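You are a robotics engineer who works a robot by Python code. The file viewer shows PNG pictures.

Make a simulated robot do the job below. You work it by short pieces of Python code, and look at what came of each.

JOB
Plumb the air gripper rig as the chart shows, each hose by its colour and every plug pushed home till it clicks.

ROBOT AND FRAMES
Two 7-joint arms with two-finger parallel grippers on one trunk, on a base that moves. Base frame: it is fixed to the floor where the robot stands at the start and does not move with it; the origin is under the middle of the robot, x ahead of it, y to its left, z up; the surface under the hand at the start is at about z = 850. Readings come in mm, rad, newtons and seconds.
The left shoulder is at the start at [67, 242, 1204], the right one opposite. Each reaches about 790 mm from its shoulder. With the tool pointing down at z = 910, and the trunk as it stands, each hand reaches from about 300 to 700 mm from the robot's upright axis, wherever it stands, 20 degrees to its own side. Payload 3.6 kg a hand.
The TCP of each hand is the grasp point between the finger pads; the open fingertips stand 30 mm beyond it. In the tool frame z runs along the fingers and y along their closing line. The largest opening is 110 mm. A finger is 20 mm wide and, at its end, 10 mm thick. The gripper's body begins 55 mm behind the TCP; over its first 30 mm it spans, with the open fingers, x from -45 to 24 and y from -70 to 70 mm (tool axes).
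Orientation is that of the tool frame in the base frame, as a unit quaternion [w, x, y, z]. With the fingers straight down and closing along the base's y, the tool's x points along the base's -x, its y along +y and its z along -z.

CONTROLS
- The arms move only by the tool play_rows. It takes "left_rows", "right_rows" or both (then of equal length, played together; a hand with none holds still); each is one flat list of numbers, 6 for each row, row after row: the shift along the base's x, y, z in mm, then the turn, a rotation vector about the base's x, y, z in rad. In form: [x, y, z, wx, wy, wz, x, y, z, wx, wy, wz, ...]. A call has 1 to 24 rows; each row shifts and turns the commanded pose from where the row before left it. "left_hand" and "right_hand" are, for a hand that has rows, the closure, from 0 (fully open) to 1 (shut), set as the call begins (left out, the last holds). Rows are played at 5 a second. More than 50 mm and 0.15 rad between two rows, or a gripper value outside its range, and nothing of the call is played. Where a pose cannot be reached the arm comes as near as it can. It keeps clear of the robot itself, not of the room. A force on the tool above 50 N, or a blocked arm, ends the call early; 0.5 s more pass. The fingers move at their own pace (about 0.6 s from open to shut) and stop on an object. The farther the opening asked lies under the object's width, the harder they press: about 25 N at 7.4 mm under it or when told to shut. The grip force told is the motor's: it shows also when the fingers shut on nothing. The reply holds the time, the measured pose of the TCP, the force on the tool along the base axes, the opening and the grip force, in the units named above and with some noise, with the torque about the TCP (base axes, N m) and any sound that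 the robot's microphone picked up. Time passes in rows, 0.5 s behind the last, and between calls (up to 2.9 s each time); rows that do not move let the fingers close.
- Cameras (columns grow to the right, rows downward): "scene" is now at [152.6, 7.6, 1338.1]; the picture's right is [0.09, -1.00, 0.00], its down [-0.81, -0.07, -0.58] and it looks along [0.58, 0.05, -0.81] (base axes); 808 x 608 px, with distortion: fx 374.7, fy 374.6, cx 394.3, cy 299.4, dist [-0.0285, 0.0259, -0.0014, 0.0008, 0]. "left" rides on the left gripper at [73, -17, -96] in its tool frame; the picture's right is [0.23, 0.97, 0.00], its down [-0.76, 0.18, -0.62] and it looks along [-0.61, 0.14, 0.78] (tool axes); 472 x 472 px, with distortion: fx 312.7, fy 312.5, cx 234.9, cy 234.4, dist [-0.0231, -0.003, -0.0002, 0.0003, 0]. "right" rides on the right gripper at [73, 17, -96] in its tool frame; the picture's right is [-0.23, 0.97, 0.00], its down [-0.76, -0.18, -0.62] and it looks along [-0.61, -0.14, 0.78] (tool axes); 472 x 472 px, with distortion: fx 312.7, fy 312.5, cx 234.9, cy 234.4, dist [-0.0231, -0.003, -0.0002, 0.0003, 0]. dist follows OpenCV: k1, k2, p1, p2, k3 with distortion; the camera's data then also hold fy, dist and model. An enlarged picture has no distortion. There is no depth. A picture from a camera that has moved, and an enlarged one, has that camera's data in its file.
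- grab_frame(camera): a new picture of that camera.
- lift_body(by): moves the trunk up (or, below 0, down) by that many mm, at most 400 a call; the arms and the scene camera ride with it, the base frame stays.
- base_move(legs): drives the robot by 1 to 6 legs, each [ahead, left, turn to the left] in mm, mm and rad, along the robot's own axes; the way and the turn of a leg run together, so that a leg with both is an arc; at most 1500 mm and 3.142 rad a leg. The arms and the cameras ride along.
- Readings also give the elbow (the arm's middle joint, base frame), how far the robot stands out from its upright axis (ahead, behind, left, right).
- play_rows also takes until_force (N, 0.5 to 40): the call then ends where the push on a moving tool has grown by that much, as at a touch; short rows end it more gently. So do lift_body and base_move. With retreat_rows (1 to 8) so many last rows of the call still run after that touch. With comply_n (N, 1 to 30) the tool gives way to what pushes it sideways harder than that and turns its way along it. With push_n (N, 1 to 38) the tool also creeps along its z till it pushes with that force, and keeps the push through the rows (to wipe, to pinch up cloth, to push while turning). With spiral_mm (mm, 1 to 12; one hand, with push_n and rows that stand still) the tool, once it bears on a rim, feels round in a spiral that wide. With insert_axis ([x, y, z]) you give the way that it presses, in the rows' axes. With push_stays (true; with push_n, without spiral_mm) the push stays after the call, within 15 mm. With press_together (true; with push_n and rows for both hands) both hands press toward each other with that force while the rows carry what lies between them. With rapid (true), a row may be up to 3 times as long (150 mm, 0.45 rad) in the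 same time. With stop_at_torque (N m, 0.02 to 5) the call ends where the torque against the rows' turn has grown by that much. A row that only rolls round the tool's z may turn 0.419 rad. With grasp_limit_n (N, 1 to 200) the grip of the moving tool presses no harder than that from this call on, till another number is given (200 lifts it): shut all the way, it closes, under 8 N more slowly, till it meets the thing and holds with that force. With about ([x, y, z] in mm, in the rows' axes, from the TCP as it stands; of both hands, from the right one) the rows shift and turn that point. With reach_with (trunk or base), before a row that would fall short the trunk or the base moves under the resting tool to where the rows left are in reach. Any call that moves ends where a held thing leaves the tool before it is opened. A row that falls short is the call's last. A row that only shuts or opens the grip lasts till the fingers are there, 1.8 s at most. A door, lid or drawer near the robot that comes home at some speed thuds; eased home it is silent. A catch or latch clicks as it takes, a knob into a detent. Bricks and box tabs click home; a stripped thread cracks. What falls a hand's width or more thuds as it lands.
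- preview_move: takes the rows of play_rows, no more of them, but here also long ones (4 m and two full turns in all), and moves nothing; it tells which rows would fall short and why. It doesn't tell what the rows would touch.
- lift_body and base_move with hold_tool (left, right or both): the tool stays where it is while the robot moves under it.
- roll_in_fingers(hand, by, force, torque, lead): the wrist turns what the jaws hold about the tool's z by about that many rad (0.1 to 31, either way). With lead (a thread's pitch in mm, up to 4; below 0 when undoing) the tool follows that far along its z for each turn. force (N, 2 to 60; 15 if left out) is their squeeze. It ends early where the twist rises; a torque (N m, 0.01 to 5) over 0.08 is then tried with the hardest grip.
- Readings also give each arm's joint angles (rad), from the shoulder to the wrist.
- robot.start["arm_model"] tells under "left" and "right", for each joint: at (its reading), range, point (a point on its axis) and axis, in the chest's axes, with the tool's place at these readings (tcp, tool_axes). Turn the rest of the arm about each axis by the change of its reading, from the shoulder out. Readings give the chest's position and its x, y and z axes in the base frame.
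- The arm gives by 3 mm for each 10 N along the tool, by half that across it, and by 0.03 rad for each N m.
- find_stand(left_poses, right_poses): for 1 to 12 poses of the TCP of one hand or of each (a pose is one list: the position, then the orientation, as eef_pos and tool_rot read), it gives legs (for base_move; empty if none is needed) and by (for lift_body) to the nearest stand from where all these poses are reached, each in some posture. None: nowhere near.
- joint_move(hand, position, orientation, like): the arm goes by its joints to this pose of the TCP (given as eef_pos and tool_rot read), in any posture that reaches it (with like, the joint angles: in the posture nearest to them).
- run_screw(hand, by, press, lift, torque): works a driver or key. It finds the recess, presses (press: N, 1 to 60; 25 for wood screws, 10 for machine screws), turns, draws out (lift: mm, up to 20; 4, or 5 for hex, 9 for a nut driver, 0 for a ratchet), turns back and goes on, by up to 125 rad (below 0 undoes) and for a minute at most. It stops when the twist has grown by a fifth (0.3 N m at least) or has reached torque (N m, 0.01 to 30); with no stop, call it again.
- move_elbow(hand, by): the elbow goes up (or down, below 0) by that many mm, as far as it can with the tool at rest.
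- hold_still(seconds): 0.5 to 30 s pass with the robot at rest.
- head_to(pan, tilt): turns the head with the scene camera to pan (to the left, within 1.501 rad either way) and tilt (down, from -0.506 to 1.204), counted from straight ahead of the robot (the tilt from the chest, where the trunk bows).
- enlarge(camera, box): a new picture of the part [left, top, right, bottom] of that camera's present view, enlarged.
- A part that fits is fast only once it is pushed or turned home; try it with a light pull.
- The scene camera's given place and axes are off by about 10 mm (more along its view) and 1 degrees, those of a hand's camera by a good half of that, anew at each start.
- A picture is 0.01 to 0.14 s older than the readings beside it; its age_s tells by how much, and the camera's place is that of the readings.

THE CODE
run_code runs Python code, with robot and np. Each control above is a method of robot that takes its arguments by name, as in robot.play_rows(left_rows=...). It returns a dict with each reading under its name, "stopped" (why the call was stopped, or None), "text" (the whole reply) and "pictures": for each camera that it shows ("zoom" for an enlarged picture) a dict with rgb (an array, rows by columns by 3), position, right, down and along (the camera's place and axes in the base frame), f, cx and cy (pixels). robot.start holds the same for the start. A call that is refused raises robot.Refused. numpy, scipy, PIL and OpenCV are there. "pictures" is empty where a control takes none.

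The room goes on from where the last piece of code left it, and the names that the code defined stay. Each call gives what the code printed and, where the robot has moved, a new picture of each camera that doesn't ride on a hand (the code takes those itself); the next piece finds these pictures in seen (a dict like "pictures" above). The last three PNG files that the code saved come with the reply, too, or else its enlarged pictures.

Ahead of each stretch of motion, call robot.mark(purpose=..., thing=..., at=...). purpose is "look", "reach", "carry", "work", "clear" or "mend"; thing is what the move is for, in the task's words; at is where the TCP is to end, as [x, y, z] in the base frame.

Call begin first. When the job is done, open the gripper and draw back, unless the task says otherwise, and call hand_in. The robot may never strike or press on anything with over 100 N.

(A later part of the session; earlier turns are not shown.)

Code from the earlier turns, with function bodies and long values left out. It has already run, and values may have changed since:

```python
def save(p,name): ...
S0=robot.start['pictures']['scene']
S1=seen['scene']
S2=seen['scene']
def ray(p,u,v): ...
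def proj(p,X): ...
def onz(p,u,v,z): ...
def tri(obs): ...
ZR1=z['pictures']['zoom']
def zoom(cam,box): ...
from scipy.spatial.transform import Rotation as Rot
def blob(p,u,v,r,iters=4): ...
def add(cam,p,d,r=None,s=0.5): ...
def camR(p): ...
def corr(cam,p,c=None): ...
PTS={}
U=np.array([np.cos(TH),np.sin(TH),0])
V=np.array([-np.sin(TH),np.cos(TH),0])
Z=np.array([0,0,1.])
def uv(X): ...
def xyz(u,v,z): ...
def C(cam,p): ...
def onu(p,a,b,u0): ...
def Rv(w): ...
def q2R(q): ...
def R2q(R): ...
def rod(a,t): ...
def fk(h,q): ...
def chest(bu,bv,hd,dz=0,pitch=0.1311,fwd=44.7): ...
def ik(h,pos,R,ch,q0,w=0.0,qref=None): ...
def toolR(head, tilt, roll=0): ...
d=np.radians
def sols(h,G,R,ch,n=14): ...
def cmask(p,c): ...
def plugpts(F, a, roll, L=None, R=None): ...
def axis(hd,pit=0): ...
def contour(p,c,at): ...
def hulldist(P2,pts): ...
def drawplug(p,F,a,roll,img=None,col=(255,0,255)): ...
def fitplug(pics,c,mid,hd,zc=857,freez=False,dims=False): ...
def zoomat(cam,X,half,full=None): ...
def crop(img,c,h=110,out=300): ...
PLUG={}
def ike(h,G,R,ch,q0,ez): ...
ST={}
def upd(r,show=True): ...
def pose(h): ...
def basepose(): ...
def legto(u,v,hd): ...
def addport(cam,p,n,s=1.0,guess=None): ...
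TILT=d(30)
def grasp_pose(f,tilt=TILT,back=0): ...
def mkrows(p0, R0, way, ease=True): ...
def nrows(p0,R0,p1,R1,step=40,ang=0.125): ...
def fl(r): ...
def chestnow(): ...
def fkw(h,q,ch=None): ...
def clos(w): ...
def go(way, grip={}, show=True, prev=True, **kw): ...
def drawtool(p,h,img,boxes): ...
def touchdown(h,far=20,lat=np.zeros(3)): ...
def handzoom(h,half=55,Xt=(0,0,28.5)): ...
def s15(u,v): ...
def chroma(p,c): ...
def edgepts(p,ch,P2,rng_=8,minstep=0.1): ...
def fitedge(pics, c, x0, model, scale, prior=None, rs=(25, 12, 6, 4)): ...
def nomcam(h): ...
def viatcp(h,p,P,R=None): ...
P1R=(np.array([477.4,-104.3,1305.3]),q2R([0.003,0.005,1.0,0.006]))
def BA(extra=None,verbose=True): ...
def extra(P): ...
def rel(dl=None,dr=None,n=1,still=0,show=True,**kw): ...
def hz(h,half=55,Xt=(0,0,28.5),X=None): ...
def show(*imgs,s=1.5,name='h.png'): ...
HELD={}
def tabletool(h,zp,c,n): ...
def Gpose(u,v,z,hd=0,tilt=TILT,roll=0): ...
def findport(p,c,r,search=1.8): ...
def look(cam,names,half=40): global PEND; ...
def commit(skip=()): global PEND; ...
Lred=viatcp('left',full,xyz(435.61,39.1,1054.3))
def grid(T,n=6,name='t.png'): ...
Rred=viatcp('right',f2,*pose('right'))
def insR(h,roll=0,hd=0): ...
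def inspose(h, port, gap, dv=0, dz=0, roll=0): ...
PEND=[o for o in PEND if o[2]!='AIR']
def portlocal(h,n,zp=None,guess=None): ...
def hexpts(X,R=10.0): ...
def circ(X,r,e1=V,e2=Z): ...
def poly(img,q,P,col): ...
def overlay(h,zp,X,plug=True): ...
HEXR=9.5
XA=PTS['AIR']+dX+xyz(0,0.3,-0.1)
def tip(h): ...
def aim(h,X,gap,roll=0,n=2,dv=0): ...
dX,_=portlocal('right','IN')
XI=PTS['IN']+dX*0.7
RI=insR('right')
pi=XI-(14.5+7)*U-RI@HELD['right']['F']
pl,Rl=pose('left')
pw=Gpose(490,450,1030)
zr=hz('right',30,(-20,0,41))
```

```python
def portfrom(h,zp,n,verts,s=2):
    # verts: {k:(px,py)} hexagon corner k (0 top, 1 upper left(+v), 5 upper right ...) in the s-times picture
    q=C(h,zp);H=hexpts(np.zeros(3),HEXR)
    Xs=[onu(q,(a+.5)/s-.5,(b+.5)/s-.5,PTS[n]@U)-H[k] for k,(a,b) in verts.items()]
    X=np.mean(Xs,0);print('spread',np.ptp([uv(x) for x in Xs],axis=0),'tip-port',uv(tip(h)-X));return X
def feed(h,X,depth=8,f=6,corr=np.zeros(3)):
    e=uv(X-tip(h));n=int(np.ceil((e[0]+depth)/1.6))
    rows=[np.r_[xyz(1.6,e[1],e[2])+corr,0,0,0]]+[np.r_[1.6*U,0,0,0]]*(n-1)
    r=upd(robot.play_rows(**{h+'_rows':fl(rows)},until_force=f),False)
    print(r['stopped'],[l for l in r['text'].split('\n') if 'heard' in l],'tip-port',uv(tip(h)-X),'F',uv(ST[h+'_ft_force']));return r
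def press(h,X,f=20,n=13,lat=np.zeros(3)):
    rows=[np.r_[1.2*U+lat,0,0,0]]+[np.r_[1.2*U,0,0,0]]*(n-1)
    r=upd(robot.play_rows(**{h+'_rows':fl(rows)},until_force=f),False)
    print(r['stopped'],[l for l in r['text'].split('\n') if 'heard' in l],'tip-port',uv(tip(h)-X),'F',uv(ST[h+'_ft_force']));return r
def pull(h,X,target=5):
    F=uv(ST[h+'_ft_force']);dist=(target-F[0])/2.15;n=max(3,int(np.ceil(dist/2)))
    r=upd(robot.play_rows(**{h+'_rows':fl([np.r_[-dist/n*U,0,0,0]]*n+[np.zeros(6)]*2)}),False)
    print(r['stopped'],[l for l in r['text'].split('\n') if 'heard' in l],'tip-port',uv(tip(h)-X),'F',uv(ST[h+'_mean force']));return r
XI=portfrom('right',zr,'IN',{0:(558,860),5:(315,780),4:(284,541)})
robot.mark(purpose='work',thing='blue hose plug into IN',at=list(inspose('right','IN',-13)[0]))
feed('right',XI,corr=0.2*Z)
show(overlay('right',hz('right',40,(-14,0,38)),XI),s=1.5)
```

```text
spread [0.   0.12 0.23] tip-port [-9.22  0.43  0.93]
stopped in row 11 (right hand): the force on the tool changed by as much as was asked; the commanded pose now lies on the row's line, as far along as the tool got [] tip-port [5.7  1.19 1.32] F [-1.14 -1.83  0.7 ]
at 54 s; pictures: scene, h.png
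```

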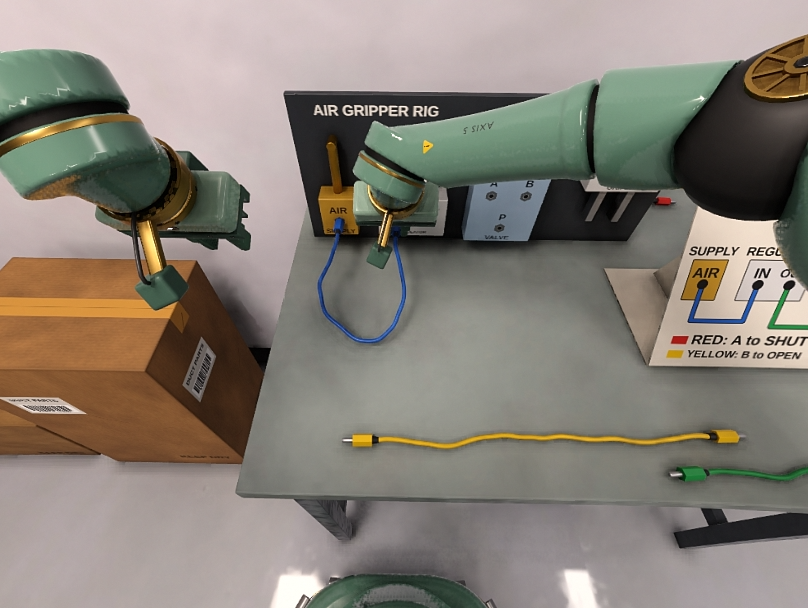

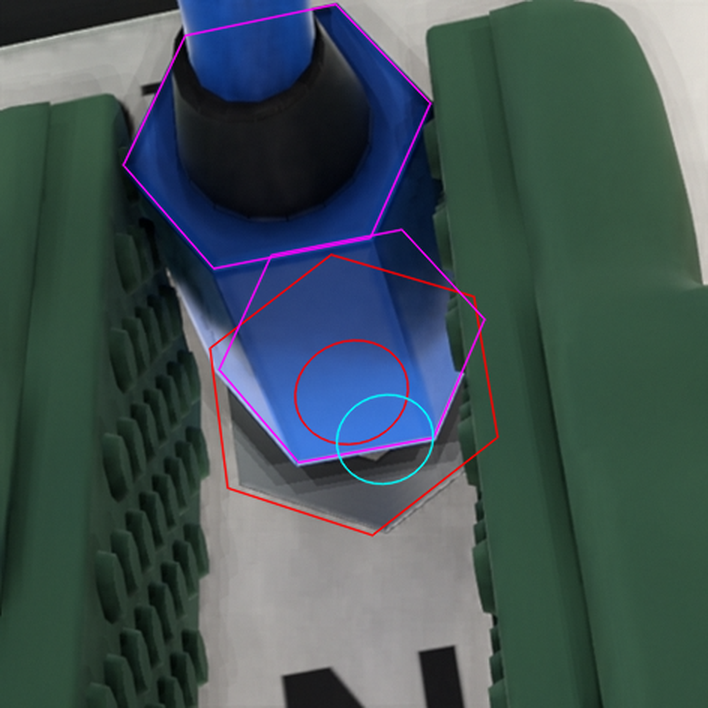

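```python
r=press('right',XI,f=20,n=12,lat=-0.5*V)
if 'snap' in r['text'] or 'click' in r['text']:
    robot.mark(purpose='work',thing='blue hose plug in IN, light pull',at=list(pose('right')[0]))
    pull('right',XI)
show(overlay('right',hz('right',40,(-14,0,38)),XI),s=1.5)
```

```text
None ['heard: snap'] tip-port [12.24  1.46  2.28] F [-18.94  -3.71   2.  ]
None [] tip-port [12.21  0.81  2.58] F [5.42 0.11 1.22]
at 58 s; pictures: scene, h.png
```

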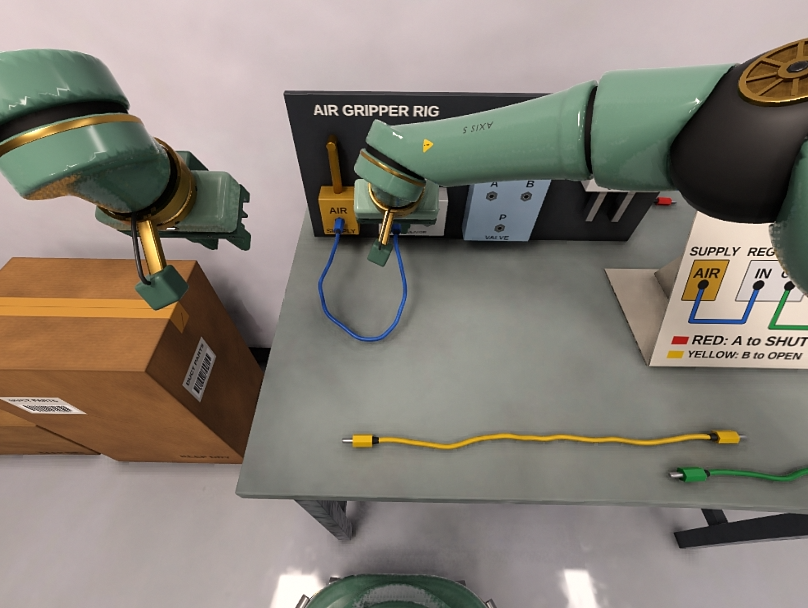

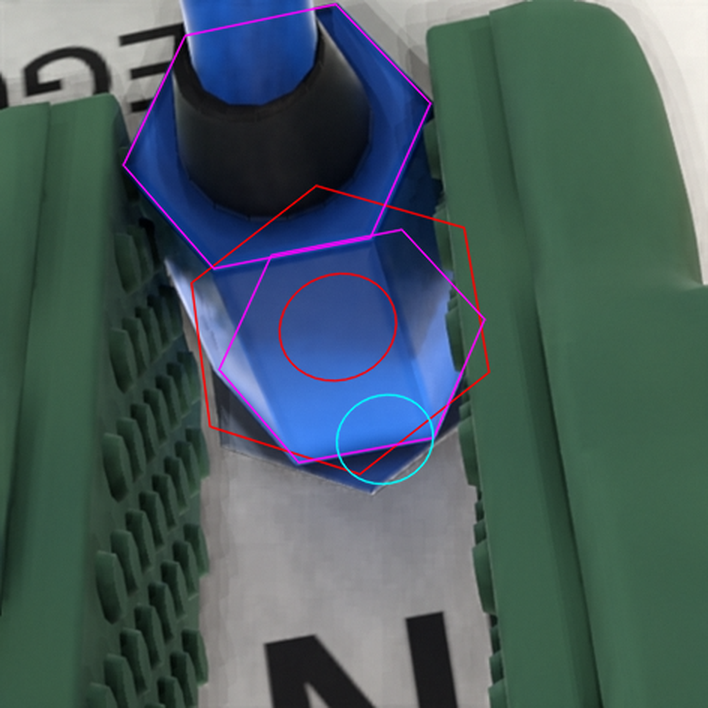

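```python
pr,Rr=pose('right')
robot.mark(purpose='clear',thing='blue hose plug in IN',at=list(pr-45*Rr[:,2]))
go({'right':[(pr,Rr,1),(pr-45*Rr[:,2],Rr,2)]},{'right':clos(28)},show=False)
def grasp_pose(f,tilt=TILT,back=0):
    R=toolR(f['hd'],tilt);G=f['F']-12.5*f['a']+0.7*Z;return G-(28.5+back)*R[:,2],R
pL,RL=grasp_pose(PLUG['gL']);pR,RR=grasp_pose(PLUG['gR'])
bu,bv=-60,-240;off=xyz(*(basepose()[0]-[bu,bv]),0)
robot.mark(purpose='reach',thing='green hose, both plugs',at=list(pL))
r=go({'left':[(pL+off+100*Z,RL)],'right':[(pR+off+100*Z,RR)]})
if r:
    ZB=zoom('scene',[300,170,460,290])
    upd(robot.base_move(legs=[legto(bu,bv,0)]));print(basepose())
```

```text
time_s: 63.4
left_ft_force: [-0.2, 0.9, 0.4]
left_torque: [0.05, -0.01, -0.02]
left_grip_width: 27.6
left_finger_force: 0.0
left_joint angles: [1.918, 0.241, -1.974, 2.049, -2.101, 2.063, -0.452]
right_ft_force: [0.6, -1.2, 0.0]
right_torque: [0.0, -0.02, 0.03]
right_grip_width: 28.5
right_finger_force: 0.0
right_joint angles: [2.176, 0.768, -2.342, 2.253, -2.302, 1.873, -0.852]
left joints allow a turn about the tool's z of: [2.618, -3.84]
right joints allow a turn about the tool's z of: [4.189, -2.269]
robot x, y, heading: [-77.1, 224.1, 0.319]
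stands out: [439.0, 295.0, 358.0, 519.0]
left tcp uv [344.03 361.28 980.8 ] elbow [ 371.  532. 1258.]
right tcp uv [377.99 -62.19 981.4 ] elbow [ 287. -200. 1293.]
time_s: 67.2
left_ft_force: [0.2, -0.1, 0.4]
left_torque: [-0.02, -0.01, 0.02]
left_grip_width: 27.6
left_finger_force: 0.0
left_joint angles: [1.918, 0.241, -1.974, 2.049, -2.101, 2.061, -0.452]
right_ft_force: [-0.2, -0.9, 1.0]
right_torque: [0.04, -0.01, -0.02]
right_grip_width: 28.5
right_finger_force: 0.1
right_joint angles: [2.176, 0.77, -2.344, 2.253, -2.304, 1.873, -0.852]
robot x, y, heading: [18.5, -242.3, 0.316]
stands out: [439.0, 296.0, 358.0, 520.0]
left tcp uv [ 285.91 -120.72  980.9 ] elbow [ 315.   51. 1257.]
right tcp uv [ 317.03 -545.14  982.6 ] elbow [ 227. -683. 1297.]
(array([ -58.93, -235.75]), np.float64(-0.005140582366956636))
at 67 s; pictures: scene, 173_zoom.png
```

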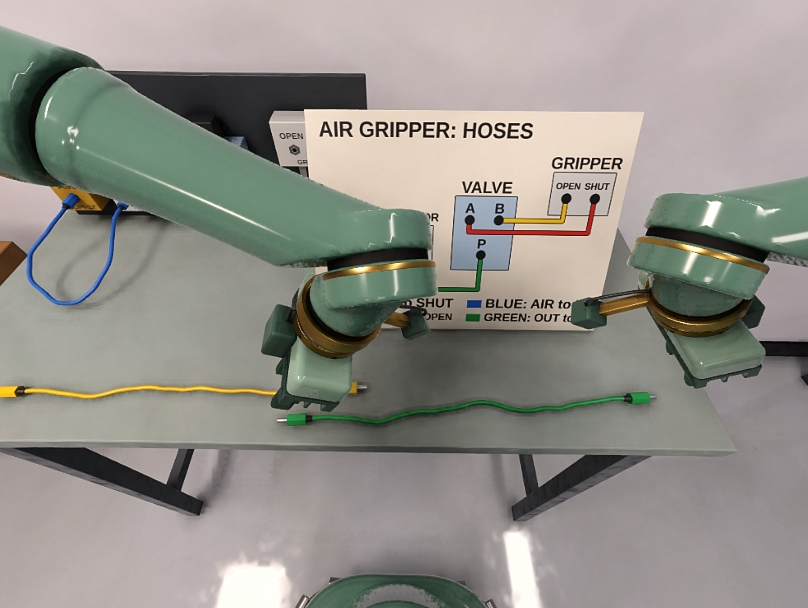

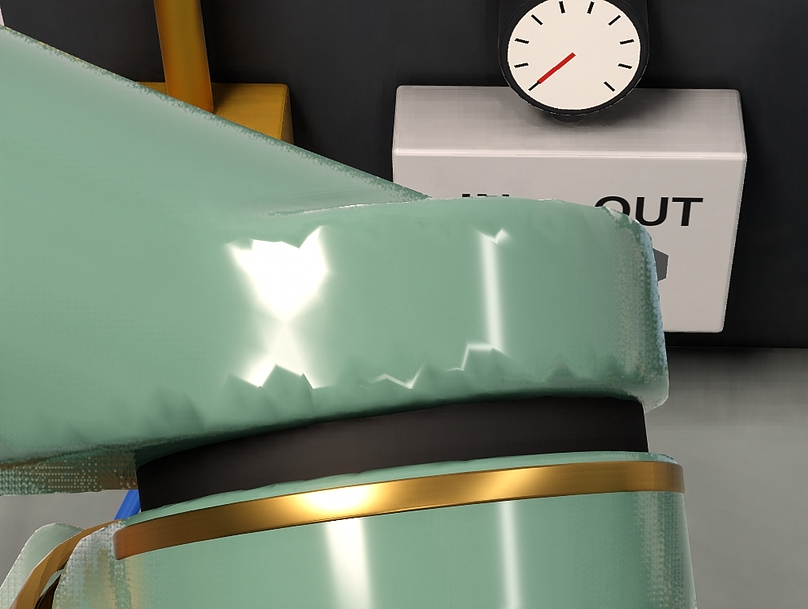

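```python
def measure(h,n,half=50,zc=857):
    f=PLUG[n];zp=hz(h,half,X=f['F']-12*f['a']);q=C(h,zp)
    g=fitplug([q],n[0],f['F']-12*f['a'],f['hd'],zc=zc)
    if np.linalg.norm(g['F']-f['F'])>15 or abs(g['hd']-f['hd'])>0.2: g=f
    x,m,k=fitedge([q],n[0],[g['F'][0],g['F'][1],g['hd']],lambda x:plugpts(np.array([x[0],x[1],zc]),axis(x[2]),0,None,7.75),[1,1,.05])
    F=np.array([x[0],x[1],zc]);print(n,'F',uv(F),'moved',uv(F-f['F']),'hd',np.degrees(x[2]).round(1),'err',round(m,2),k)
    PLUG[n]=dict(F=F,a=axis(x[2]),hd=x[2]);return drawplug(q,F,axis(x[2]),0)
i1,i2=measure('left','gL',40),measure('right','gR',40)
pL,RL=grasp_pose(PLUG['gL']);pR,RR=grasp_pose(PLUG['gR'])
robot.mark(purpose='reach',thing='green hose, both plugs',at=list(pL))
go({'left':[(pL+30*Z,RL),(pL+12*Z,RL)],'right':[(pR+30*Z,RR),(pR+12*Z,RR)]},show=False)
i3,i4=measure('left','gL',55),measure('right','gR',55)
grid([i1,i2,i3,i4],2,'h.png')
for h,n in(('left','gL'),('right','gR')): print(uv(grasp_pose(PLUG[n])[0]-pose(h)[0]))
```

```text
gL F [284.75 -89.14 857.  ] moved [ 0.42 -0.03  0.  ] hd 94.5 err 0.21 241
gR F [ 321.44 -570.01  857.  ] moved [-0.15 -5.46  0.  ] hd -85.8 err 0.37 234
gL F [284.22 -88.57 857.  ] moved [-0.53  0.58  0.  ] hd 94.7 err 0.27 183
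gR F [ 321.14 -565.31  857.  ] moved [-0.3   4.69  0.  ] hd -85.7 err 0.35 166
[  0.69  -1.62 -11.52]
[ -0.24   2.01 -11.32]
at 68 s; pictures: scene, h.png
```

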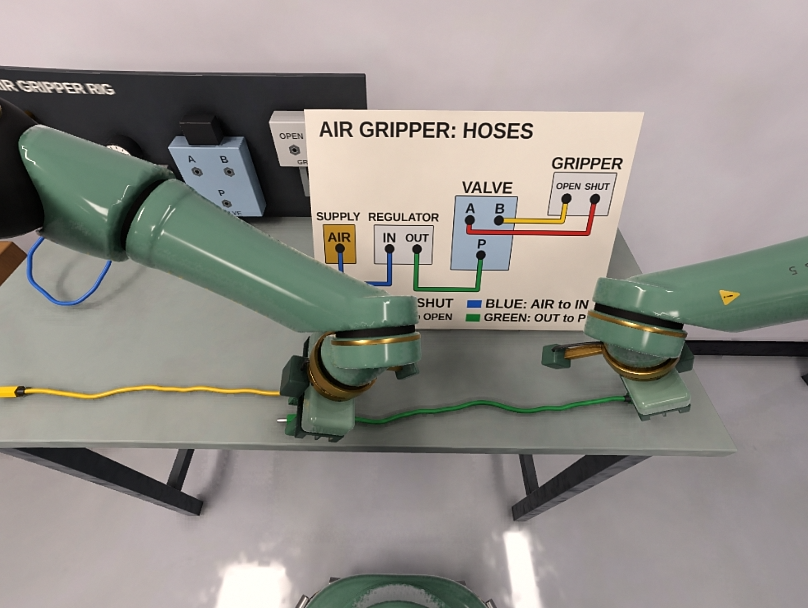

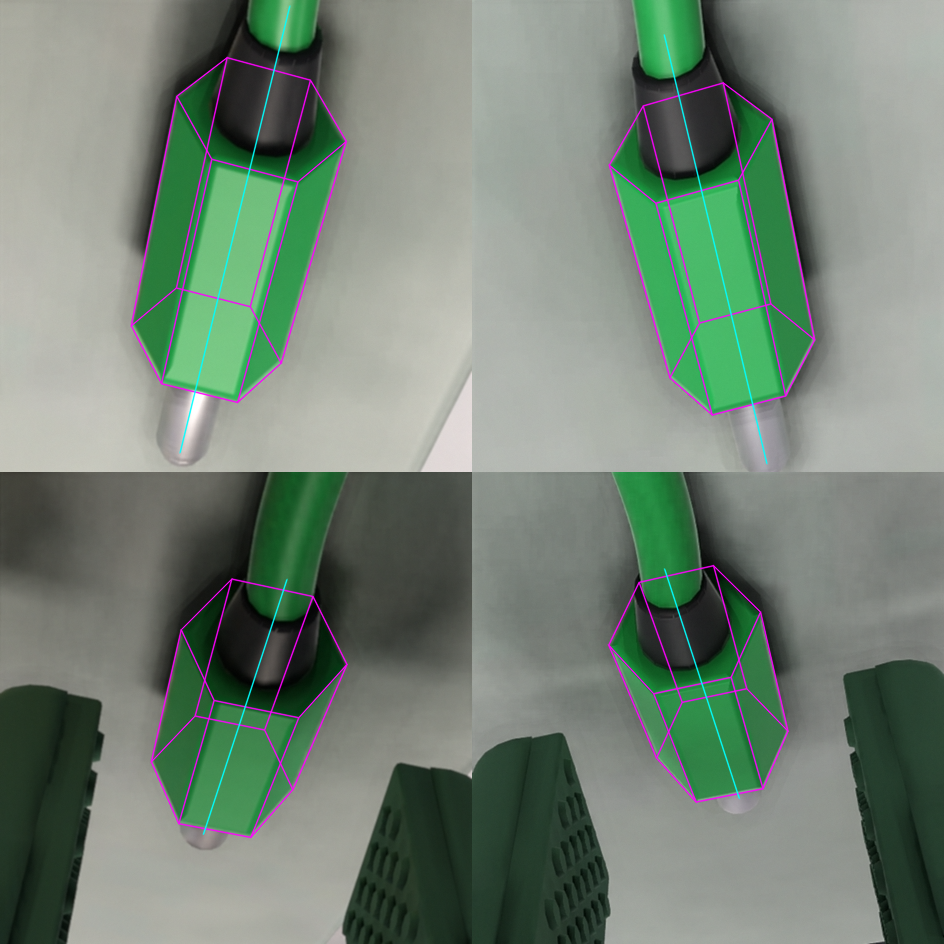

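```python
def down(hn):
    a={}
    for h,n in hn:
        p,R=grasp_pose(PLUG[n]);P,Rn=pose(h);e=p-P;w=Rot.from_matrix(R@Rn.T).as_rotvec()
        a[h+'_rows']=fl([np.r_[e[0],e[1],e[2]*.4,w],np.r_[0,0,e[2]*.35,0,0,0],np.r_[0,0,e[2]*.25,0,0,0]])
    r=upd(robot.play_rows(**a,until_force=3),False);print(r['stopped'])
    im=[]
    for h,n in hn:
        im.append(measure(h,n));print(h,'to go',uv(grasp_pose(PLUG[n])[0]-pose(h)[0]),'F',ST[h+'_ft_force'])
    show(*im)
down([('left','gL'),('right','gR')])
```

```text
None
gL F [284.77 -88.34 857.  ] moved [0.55 0.23 0.  ] hd 94.4 err 0.33 173
left to go [-0.34  0.65 -0.82] F [0.0, -0.1, -0.4]
gR F [ 322.77 -565.41  857.  ] moved [ 1.64 -0.09  0.  ] hd -85.9 err 0.36 185
right to go [0.77 0.38 0.08] F [-0.2, -0.3, -0.5]
at 69 s; pictures: scene, h.png
```

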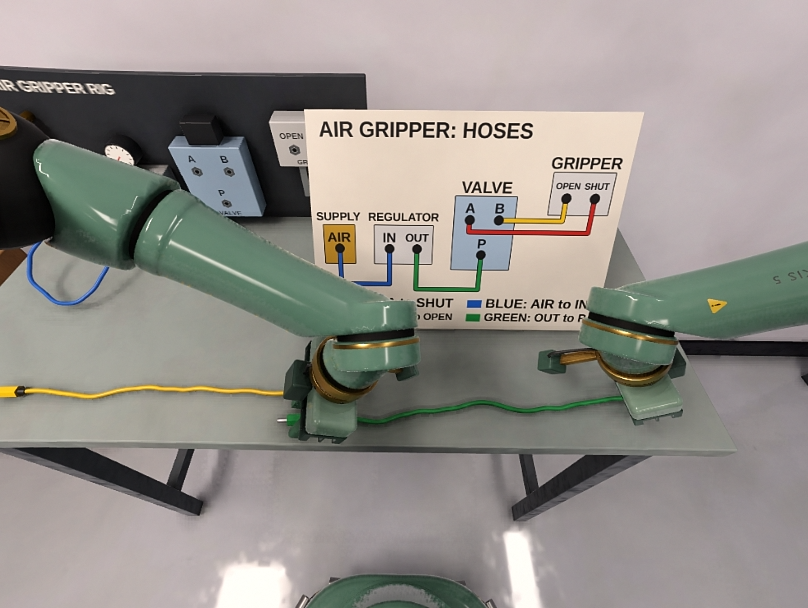

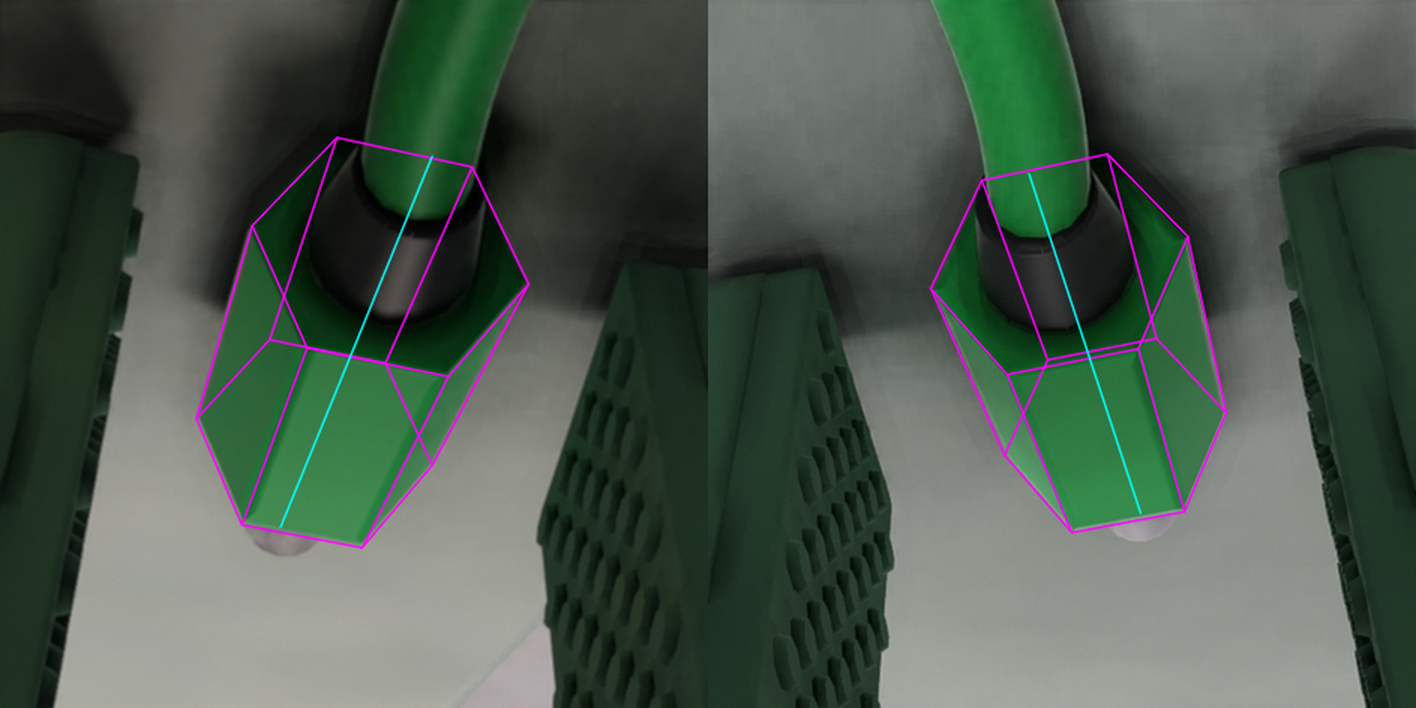

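```python
robot.mark(purpose='reach',thing='green hose, both plugs',at=list(pose('left')[0]))
r=rel([0,0,0],[0,0,0],n=2,left_hand=1.0,right_hand=1.0,show=False);print(ST['left_grip_width'],ST['right_grip_width'],ST['left_finger_force'],ST['right_finger_force'])
zl,zr=hz('left'),hz('right');i1=tabletool('left',zl,'g','gL');i2=tabletool('right',zr,'g','gR');show(i1,i2,s=1.2,name='g.png')
if 12<ST['left_grip_width']<17 and 12<ST['right_grip_width']<17:
    pl,Rl=pose('left');pr,Rr=pose('right')
    wl=[(pl+40*Z-6*V,Rl,2),Gpose(400,-135,1030)];wr=[(pr+40*Z+6*V,Rr,2),Gpose(400,-395,1030)]
    robot.mark(purpose='carry',thing='green hose',at=list(inspose('left','OUT',7)[0]))
    r=go({'left':wl,'right':wr},show=False)
    if r:
        upd(robot.base_move(legs=[legto(0,100,0)]));print(basepose())
        show(overlay('left',hz('left'),None),overlay('right',hz('right'),None),s=1.2)
```

```text
14.7 14.7 25.0 25.4
left [-10.7   -0.38  36.02] [-0.87 -0.02  0.5 ] 0.51 88
right [-11.63  -0.16  36.12] [-0.87  0.    0.5 ] 0.31 109
time_s: 76.3
left_ft_force: [0.0, -0.3, 0.3]
left_torque: [-0.01, -0.01, 0.01]
left_grip_width: 14.8
left_finger_force: 25.6
left_joint angles: [2.262, 0.476, -2.098, 2.246, -2.272, 1.37, -1.696]
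right_ft_force: [0.1, 0.1, 0.5]
right_torque: [-0.05, -0.02, -0.04]
right_grip_width: 14.6
right_finger_force: 25.3
right_joint angles: [2.347, 0.635, -2.227, 2.316, -2.274, 1.269, -1.758]
robot x, y, heading: [-31.2, 99.2, 0.318]
stands out: [469.0, 311.0, 434.0, 482.0]
left tcp uv [ 446.04  203.51 1053.3 ] elbow [ 321.  465. 1344.]
right tcp uv [ 445.66  -55.19 1052.9 ] elbow [ 289. -308. 1350.]
(array([  1.71, 103.98]), np.float64(-0.0031405823669566346))
at 76 s; pictures: scene, g.png, h.png
```

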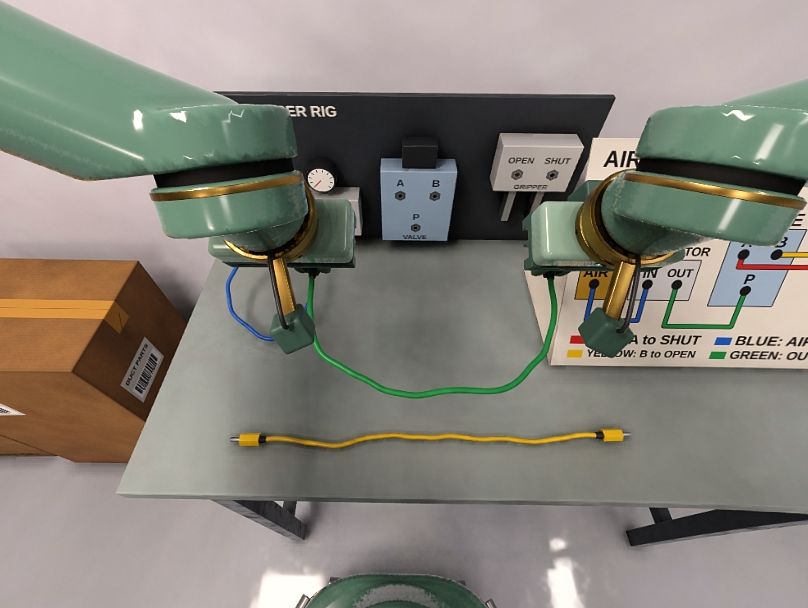

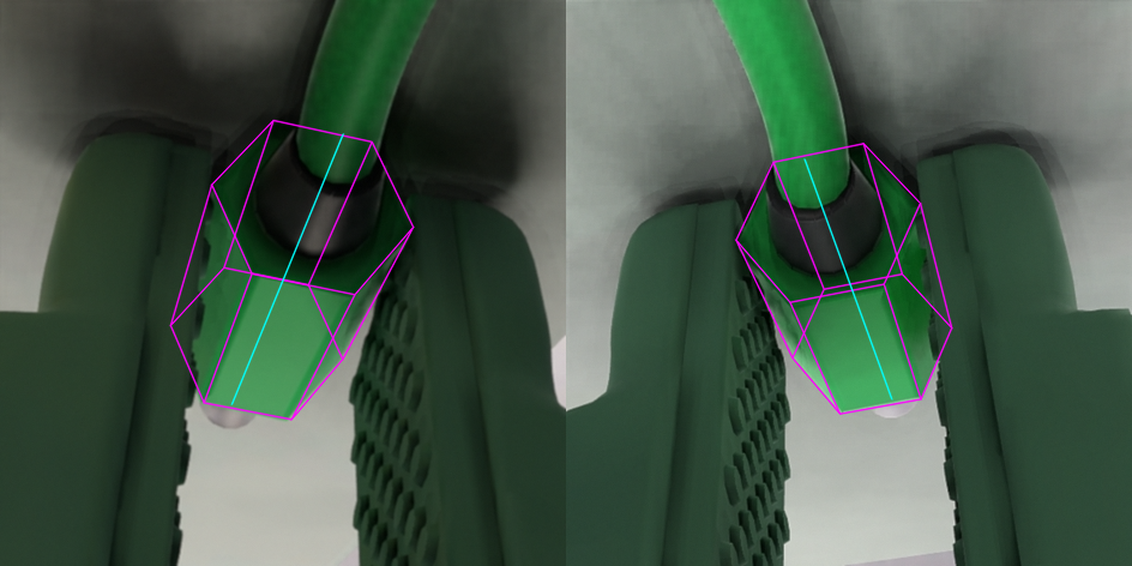

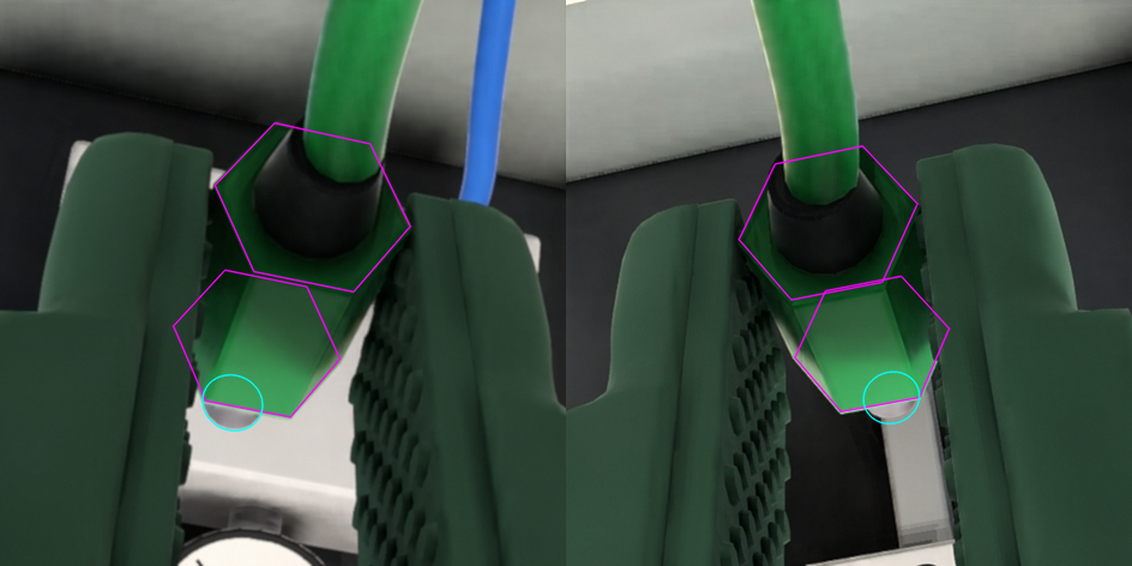

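```python
a=HELD['left']['a'];a[1]=-0.003;a/=np.linalg.norm(a);HELD['left']['F'][1]=-0.3
f3,t=look('scene',['A','B','P','OPEN','SHUT']);f2,t2=look('right',['A','B','P','SHUT']);grid(t+t2);PEND=[o for o in PEND if o[2]!='SHUT' or o[0]=='scene'];commit()
S7=f3;Z7=zoom('scene',[470,110,640,240])
pa,Ra_=inspose('left','OUT',7,dv=-1)
robot.mark(purpose='carry',thing='green hose plug to OUT',at=list(pa))
pw=Gpose(530,-5,960)
r=go({'left':[(pa-25*U+6*Z,Ra_),(pa,Ra_,2)],'right':[(pw[0]-10*U+10*Z,pw[1]),pw]},show=False)
print('tip-port',uv(tip('left')-PTS['OUT']))
zl=hz('left',30,(-20,0,41));show(overlay('left',zl,PTS['OUT']),s=2)
```

```text
scene A off mm [0.89 0.33] dia [5.67 6.89]
scene B off mm [0.84 0.36] dia [5.64 7.02]
scene P off mm [0.9  0.37] dia [5.19 6.96]
scene OPEN off mm [0.83 0.26] dia [5.6  7.66]
scene SHUT off mm [0.63 0.36] dia [5.32 7.86]
right A off mm [ 1.7  -0.31] dia [6.04 7.74]
right B off mm [ 1.72 -0.37] dia [6.18 7.41]
right P off mm [ 1.54 -0.39] dia [5.8  7.45]
right SHUT off mm [8.35 4.75] dia [3.21 6.55]
tip-port [-6.74 -0.27  0.19]
at 79 s; pictures: scene, t.png, h.png
```

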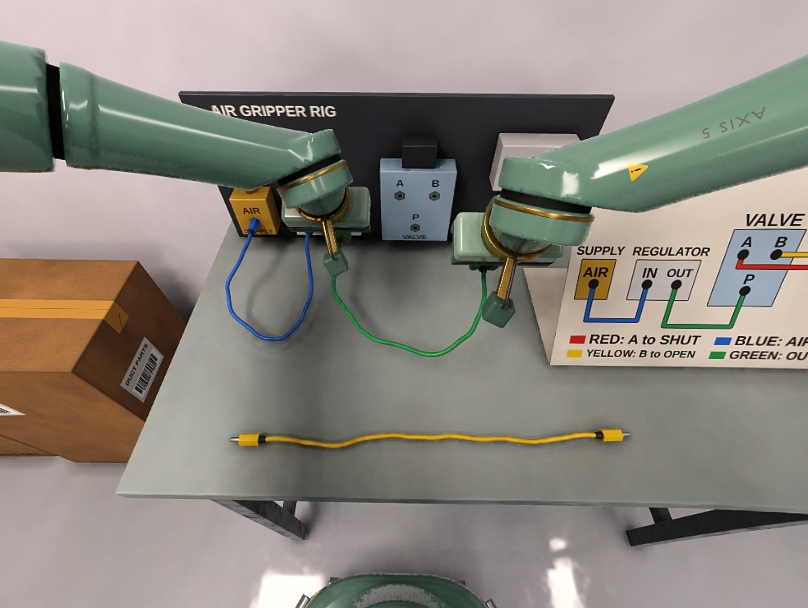

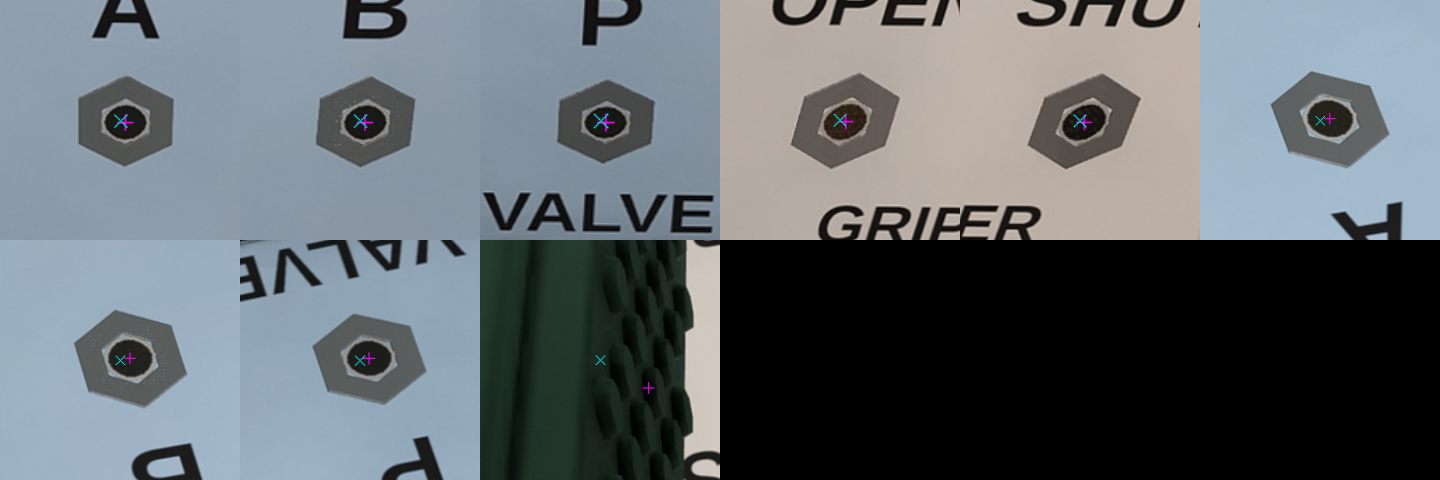

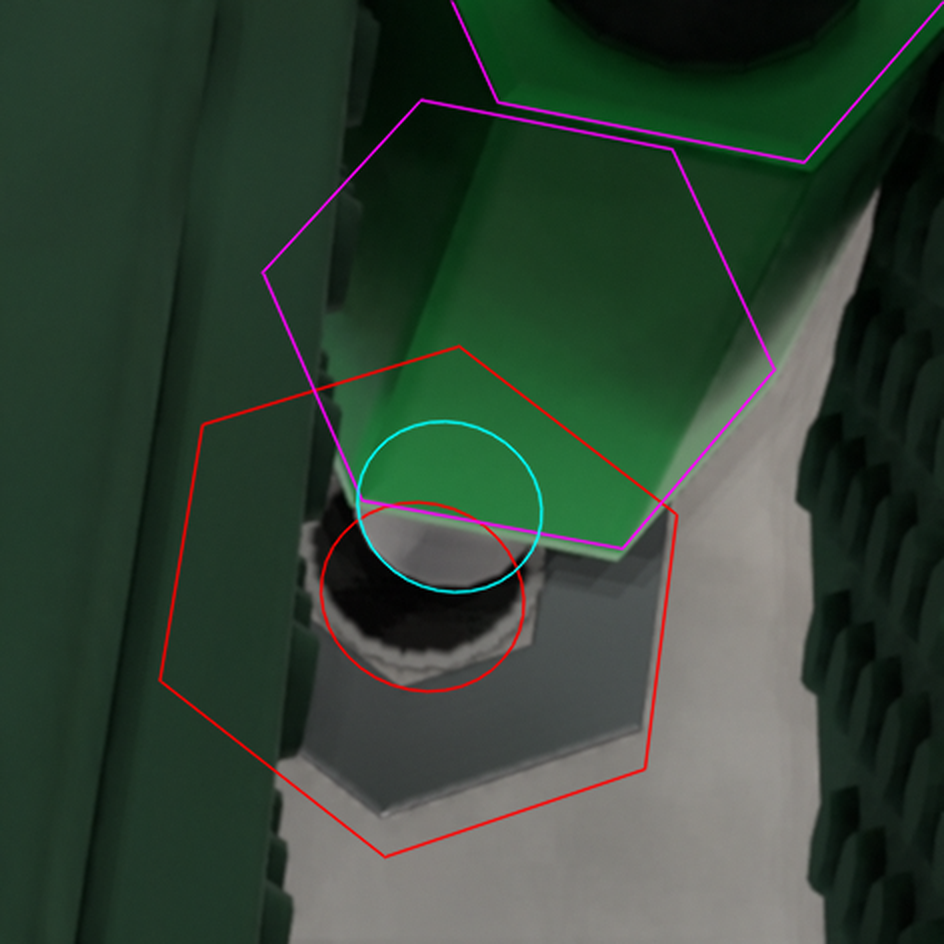

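```python
def heard(r): return any('heard' in l and('snap' in l or 'click' in l) for l in r['text'].split('\n'))
def plugin(h,n,X,what,corr=np.zeros(3)):
    robot.mark(purpose='work',thing=what+' into '+n,at=list(pose(h)[0]+(X-tip(h))+13*U))
    r=feed(h,X,corr=corr)
    if uv(tip(h)-X)[0]<3.5: print('did not enter');return False
    F=uv(ST[h+'_ft_force'])
    r=press(h,X,f=20,n=12,lat=xyz(0,np.clip(F[1]*.2,-.6,.6),np.clip(F[2]*.2,-.6,.6)))
    if not heard(r): print('no snap');return False
    robot.mark(purpose='work',thing=what+' in '+n+', light pull',at=list(pose(h)[0]))
    pull(h,X);return True
XO=portfrom('left',zl,'OUT',{0:(383,814),1:(641,729)})
ok=plugin('left','OUT',XO,'green hose plug',corr=0.2*Z)
show(overlay('left',hz('left',40,(-14,0,38)),XO),s=1.5)
```

```text
spread [0.   0.04 0.07] tip-port [-6.74 -0.    1.63]
None [] tip-port [5.87 0.16 1.56] F [-6.23  0.91 -0.2 ]
None ['heard: snap'] tip-port [12.08 -2.1   1.04] F [-21.22   1.47   2.1 ]
None [] tip-port [11.57 -0.71  1.44] F [ 3.26 -2.7   0.36]
at 86 s; pictures: scene, h.png
```

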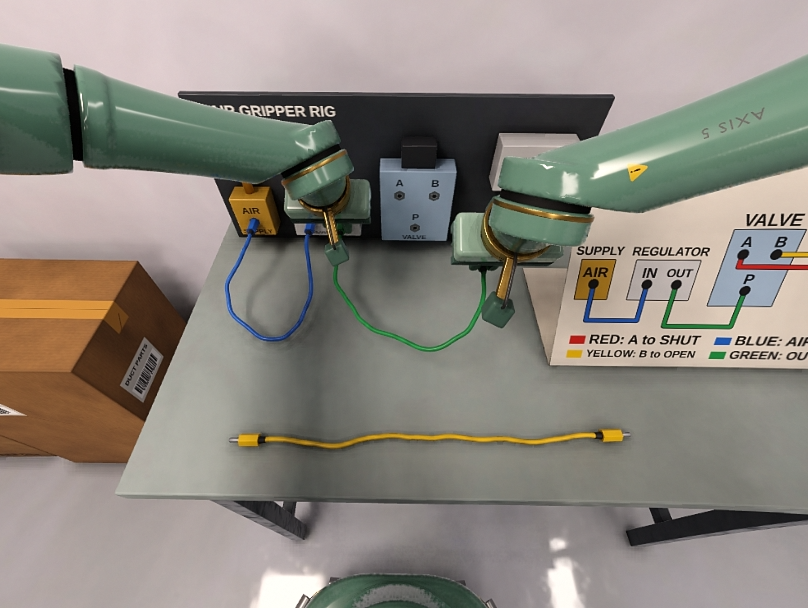

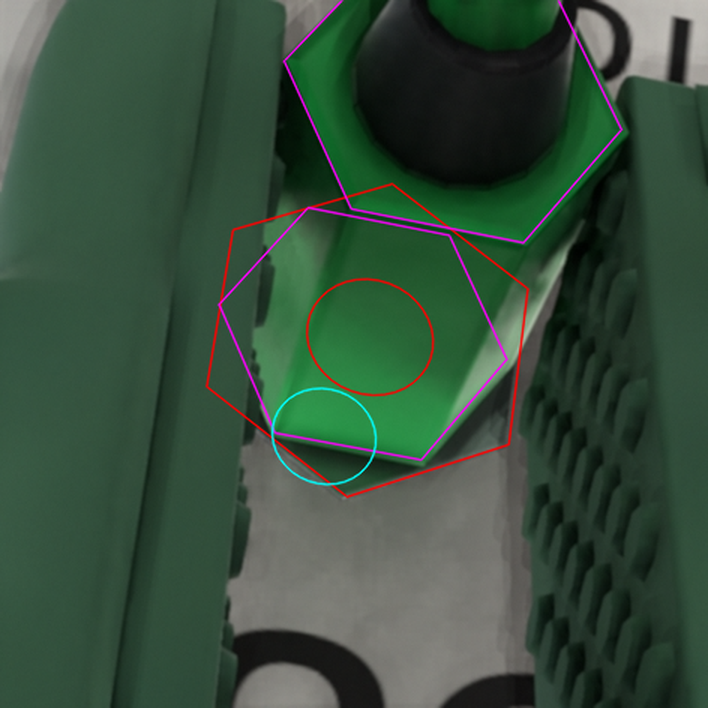

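```python
pl,Rl=pose('left')
robot.mark(purpose='clear',thing='green hose plug in OUT',at=list(Gpose(470,300,1030)[0]))
go({'left':[(pl,Rl,1),(pl-45*Rl[:,2],Rl,2)]},{'left':clos(28)},show=False)
pi,RI=inspose('right','P',7,dv=1)
robot.mark(purpose='carry',thing='green hose plug to P',at=list(pi))
pl,Rl=pose('left');pw=Gpose(460,300,1050)
r=go({'left':[(pl+0.85*(pw[0]-pl),Rl),(pw[0],Rl)],'right':[(pi-25*U+6*Z,RI,4),(pi,RI,2)]},show=False)
print('tip-port',uv(tip('right')-PTS['P']))
zr=hz('right',30,(-20,0,41));show(overlay('right',zr,PTS['P']),s=2)
```

```text
tip-port [-6.47  3.02 -0.85]
at 90 s; pictures: scene, h.png
```

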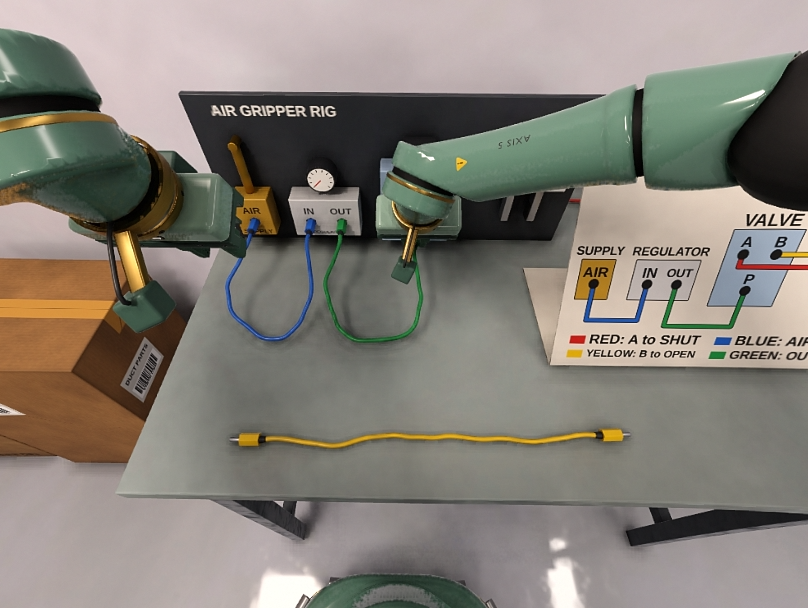

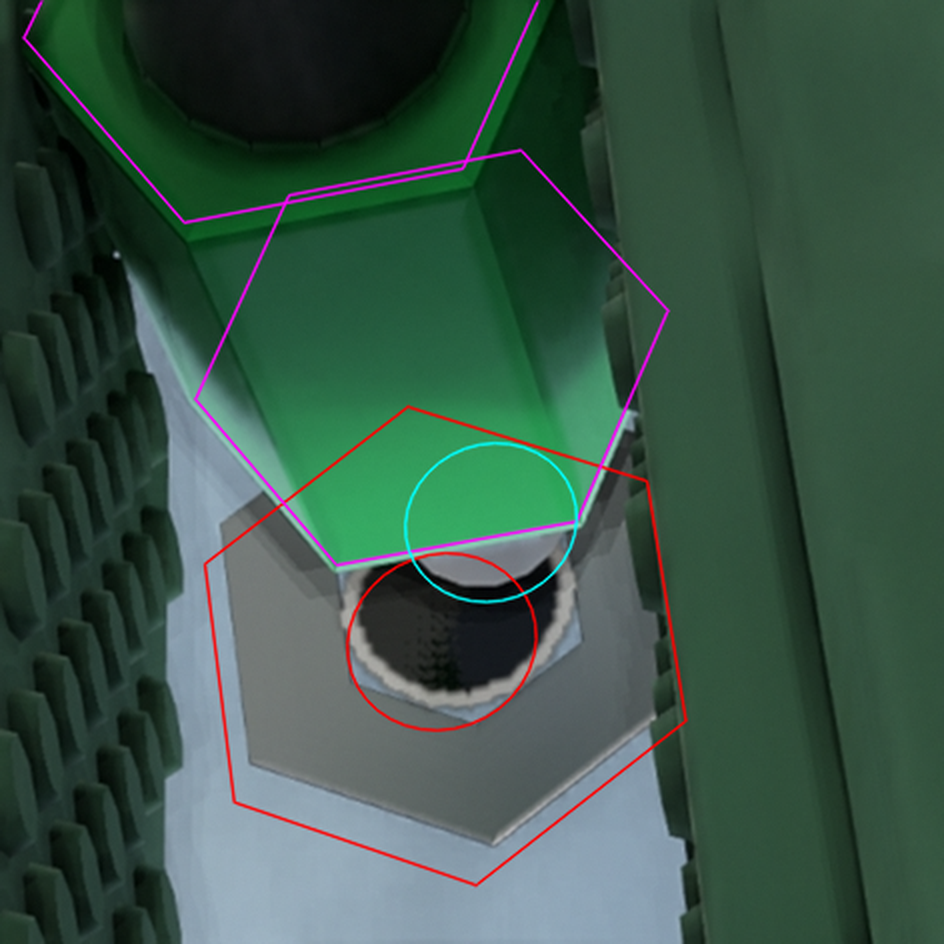

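```python
XP=portfrom('right',zr,'P',{0:(493,847),5:(250,763),4:(220,523)})
ok=plugin('right','P',XP,'green hose plug',corr=0.4*Z)
show(overlay('right',hz('right',40,(-14,0,38)),XP),s=1.5)
```

```text
spread [0.   0.04 0.2 ] tip-port [-6.47  2.25  0.54]
None [] tip-port [ 5.75 -1.34  1.74] F [-5.28 -1.62  1.7 ]
None ['heard: snap'] tip-port [12.8  -0.36  2.03] F [-23.27  -3.43   0.3 ]
None [] tip-port [13.05 -1.48  2.55] F [ 5.03  0.4  -1.6 ]
at 97 s; pictures: scene, h.png
```

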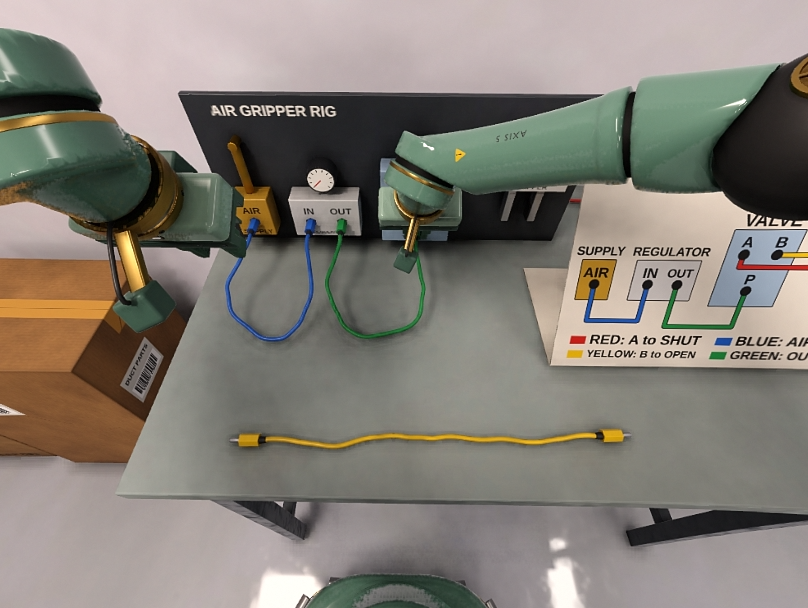

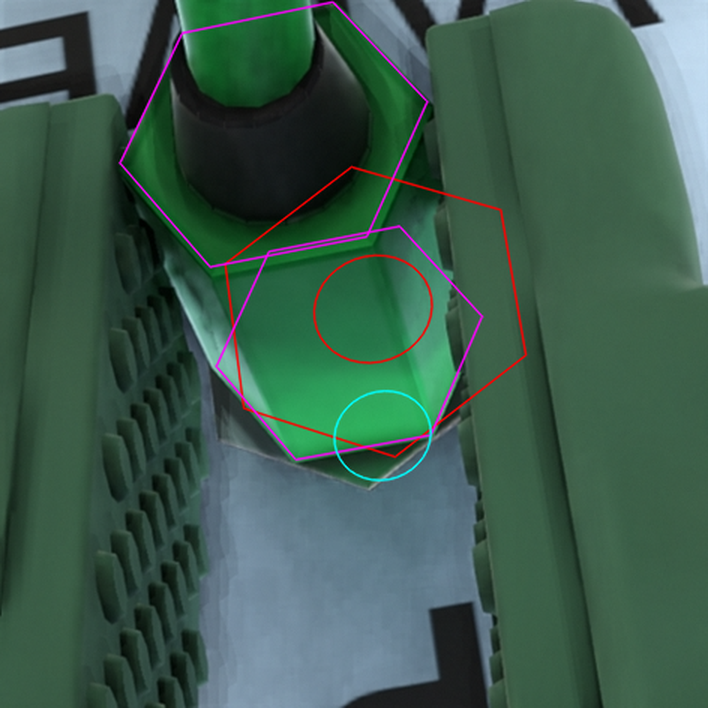

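```python
zr1=C('right',viatcp('right',ZR1,*P1R))
print('red',*[uv(x) if i==0 else x for i,x in enumerate(tri([(zr1,119,244),(C('right',Rred),(651-566)/1.2,290/1.2),(C('left',Lred),3,164)]))])
print('red on table',uv(onz(zr1,119,244,857)),uv(onz(zr1,86,255,857)),uv(onz(C('right',Rred),(651-566)/1.2,290/1.2,857)))
print('table back',uv(onz(zr1,305,225,850)),uv(onz(zr1,0,357,850)))
s0=C('scene',S0);s1=C('scene',S1);s2=C('scene',S2)
for z in(150,250,350):
    print(z,[onz(s0,a,b,z)[:2].round().tolist() for a,b in((375,545),(320,562),(303,590),(470,570),(495,600),(305,565),(496,590))],onz(s1,375,573,z)[:2].round(),onz(s1,413,605,z)[:2].round(),onz(s2,680,568,z)[:2].round())
Fr=xyz(808,-301,857);ar=axis(d(-95))
qg=[1.8,1.2,-2.1,1.3,-2.2,1.8,0.2]
for bu,bv,hd in((480,-930,0),(520,-930,0),(520,-900,0),(520,-930,-15),(550,-900,-15)):
    for tl in(20,30):
        R=toolR(d(-95),d(tl));G=Fr-12.5*ar-4.5*R[:,2]
        print(bu,bv,hd,tl,*ike('left',G,R,chest(bu,bv,d(hd)),qg,1230))
save(S1,'S1.png')
```

```text
red [ 816.11 -292.15  854.36] [1.7, 1.2, 1.7]
red on table [ 812.18 -292.8   857.  ] [ 808.46 -318.71  857.  ] [ 813.44 -290.04  857.  ]
table back [ 877.92 -165.89  850.  ] [ 877.87 -429.81  850.  ]
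150 [[202.0, 73.0], [150.0, 209.0], [89.0, 239.0], [175.0, -177.0], [121.0, -238.0], [139.0, 246.0], [141.0, -241.0]] [185. 172.] [200.  58.] [ -28. -789.]
250 [[199.0, 68.0], [151.0, 193.0], [95.0, 220.0], [174.0, -161.0], [125.0, -216.0], [142.0, 227.0], [143.0, -219.0]] [181. 164.] [195.  59.] [ -11. -727.]
350 [[196.0, 63.0], [152.0, 177.0], [102.0, 201.0], [173.0, -144.0], [129.0, -194.0], [144.0, 208.0], [145.0, -197.0]] [178. 155.] [190.  60.] [   5. -664.]
480 -930 0 20 [ 1.93  1.37 -2.56  0.91 -1.18  1.52  0.29] 0.0 [ 626. -386. 1198.]
480 -930 0 30 [ 1.51  1.15 -2.56  0.43 -0.83  1.91 -0.16] 0.3 [ 678. -410. 1153.]
520 -930 0 20 [ 2.11  1.55 -2.56  1.07 -1.44  1.56  0.35] 0.0 [ 613. -377. 1190.]
520 -930 0 30 [ 1.73  1.34 -2.56  0.72 -1.    1.75 -0.03] 0.1 [ 670. -388. 1182.]
520 -900 0 20 [-0.22  1.73 -0.43  1.25 -1.14  1.32  0.44] 0.0 [ 622. -348. 1230.]
520 -900 0 30 [ 1.95  1.47 -2.56  0.99 -1.19  1.65  0.2 ] 0.0 [ 635. -349. 1192.]
520 -930 -15 20 [ 1.07  1.84 -1.92  1.07 -0.98  1.39  0.14] 0.0 [ 673. -402. 1230.]
520 -930 -15 30 [-0.54  1.66 -0.89  0.71 -0.42  1.73 -0.35] 0.1 [ 742. -415. 1196.]
550 -900 -15 20 [ 1.37  2.03 -2.01  1.32 -1.27  1.37  0.32] 0.0 [ 641. -373. 1230.]
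550 -900 -15 30 [ 1.    1.83 -2.02  1.06 -0.81  1.51 -0.06] 0.0 [ 705. -372. 1230.]
at 97 s; pictures: S1.png
```

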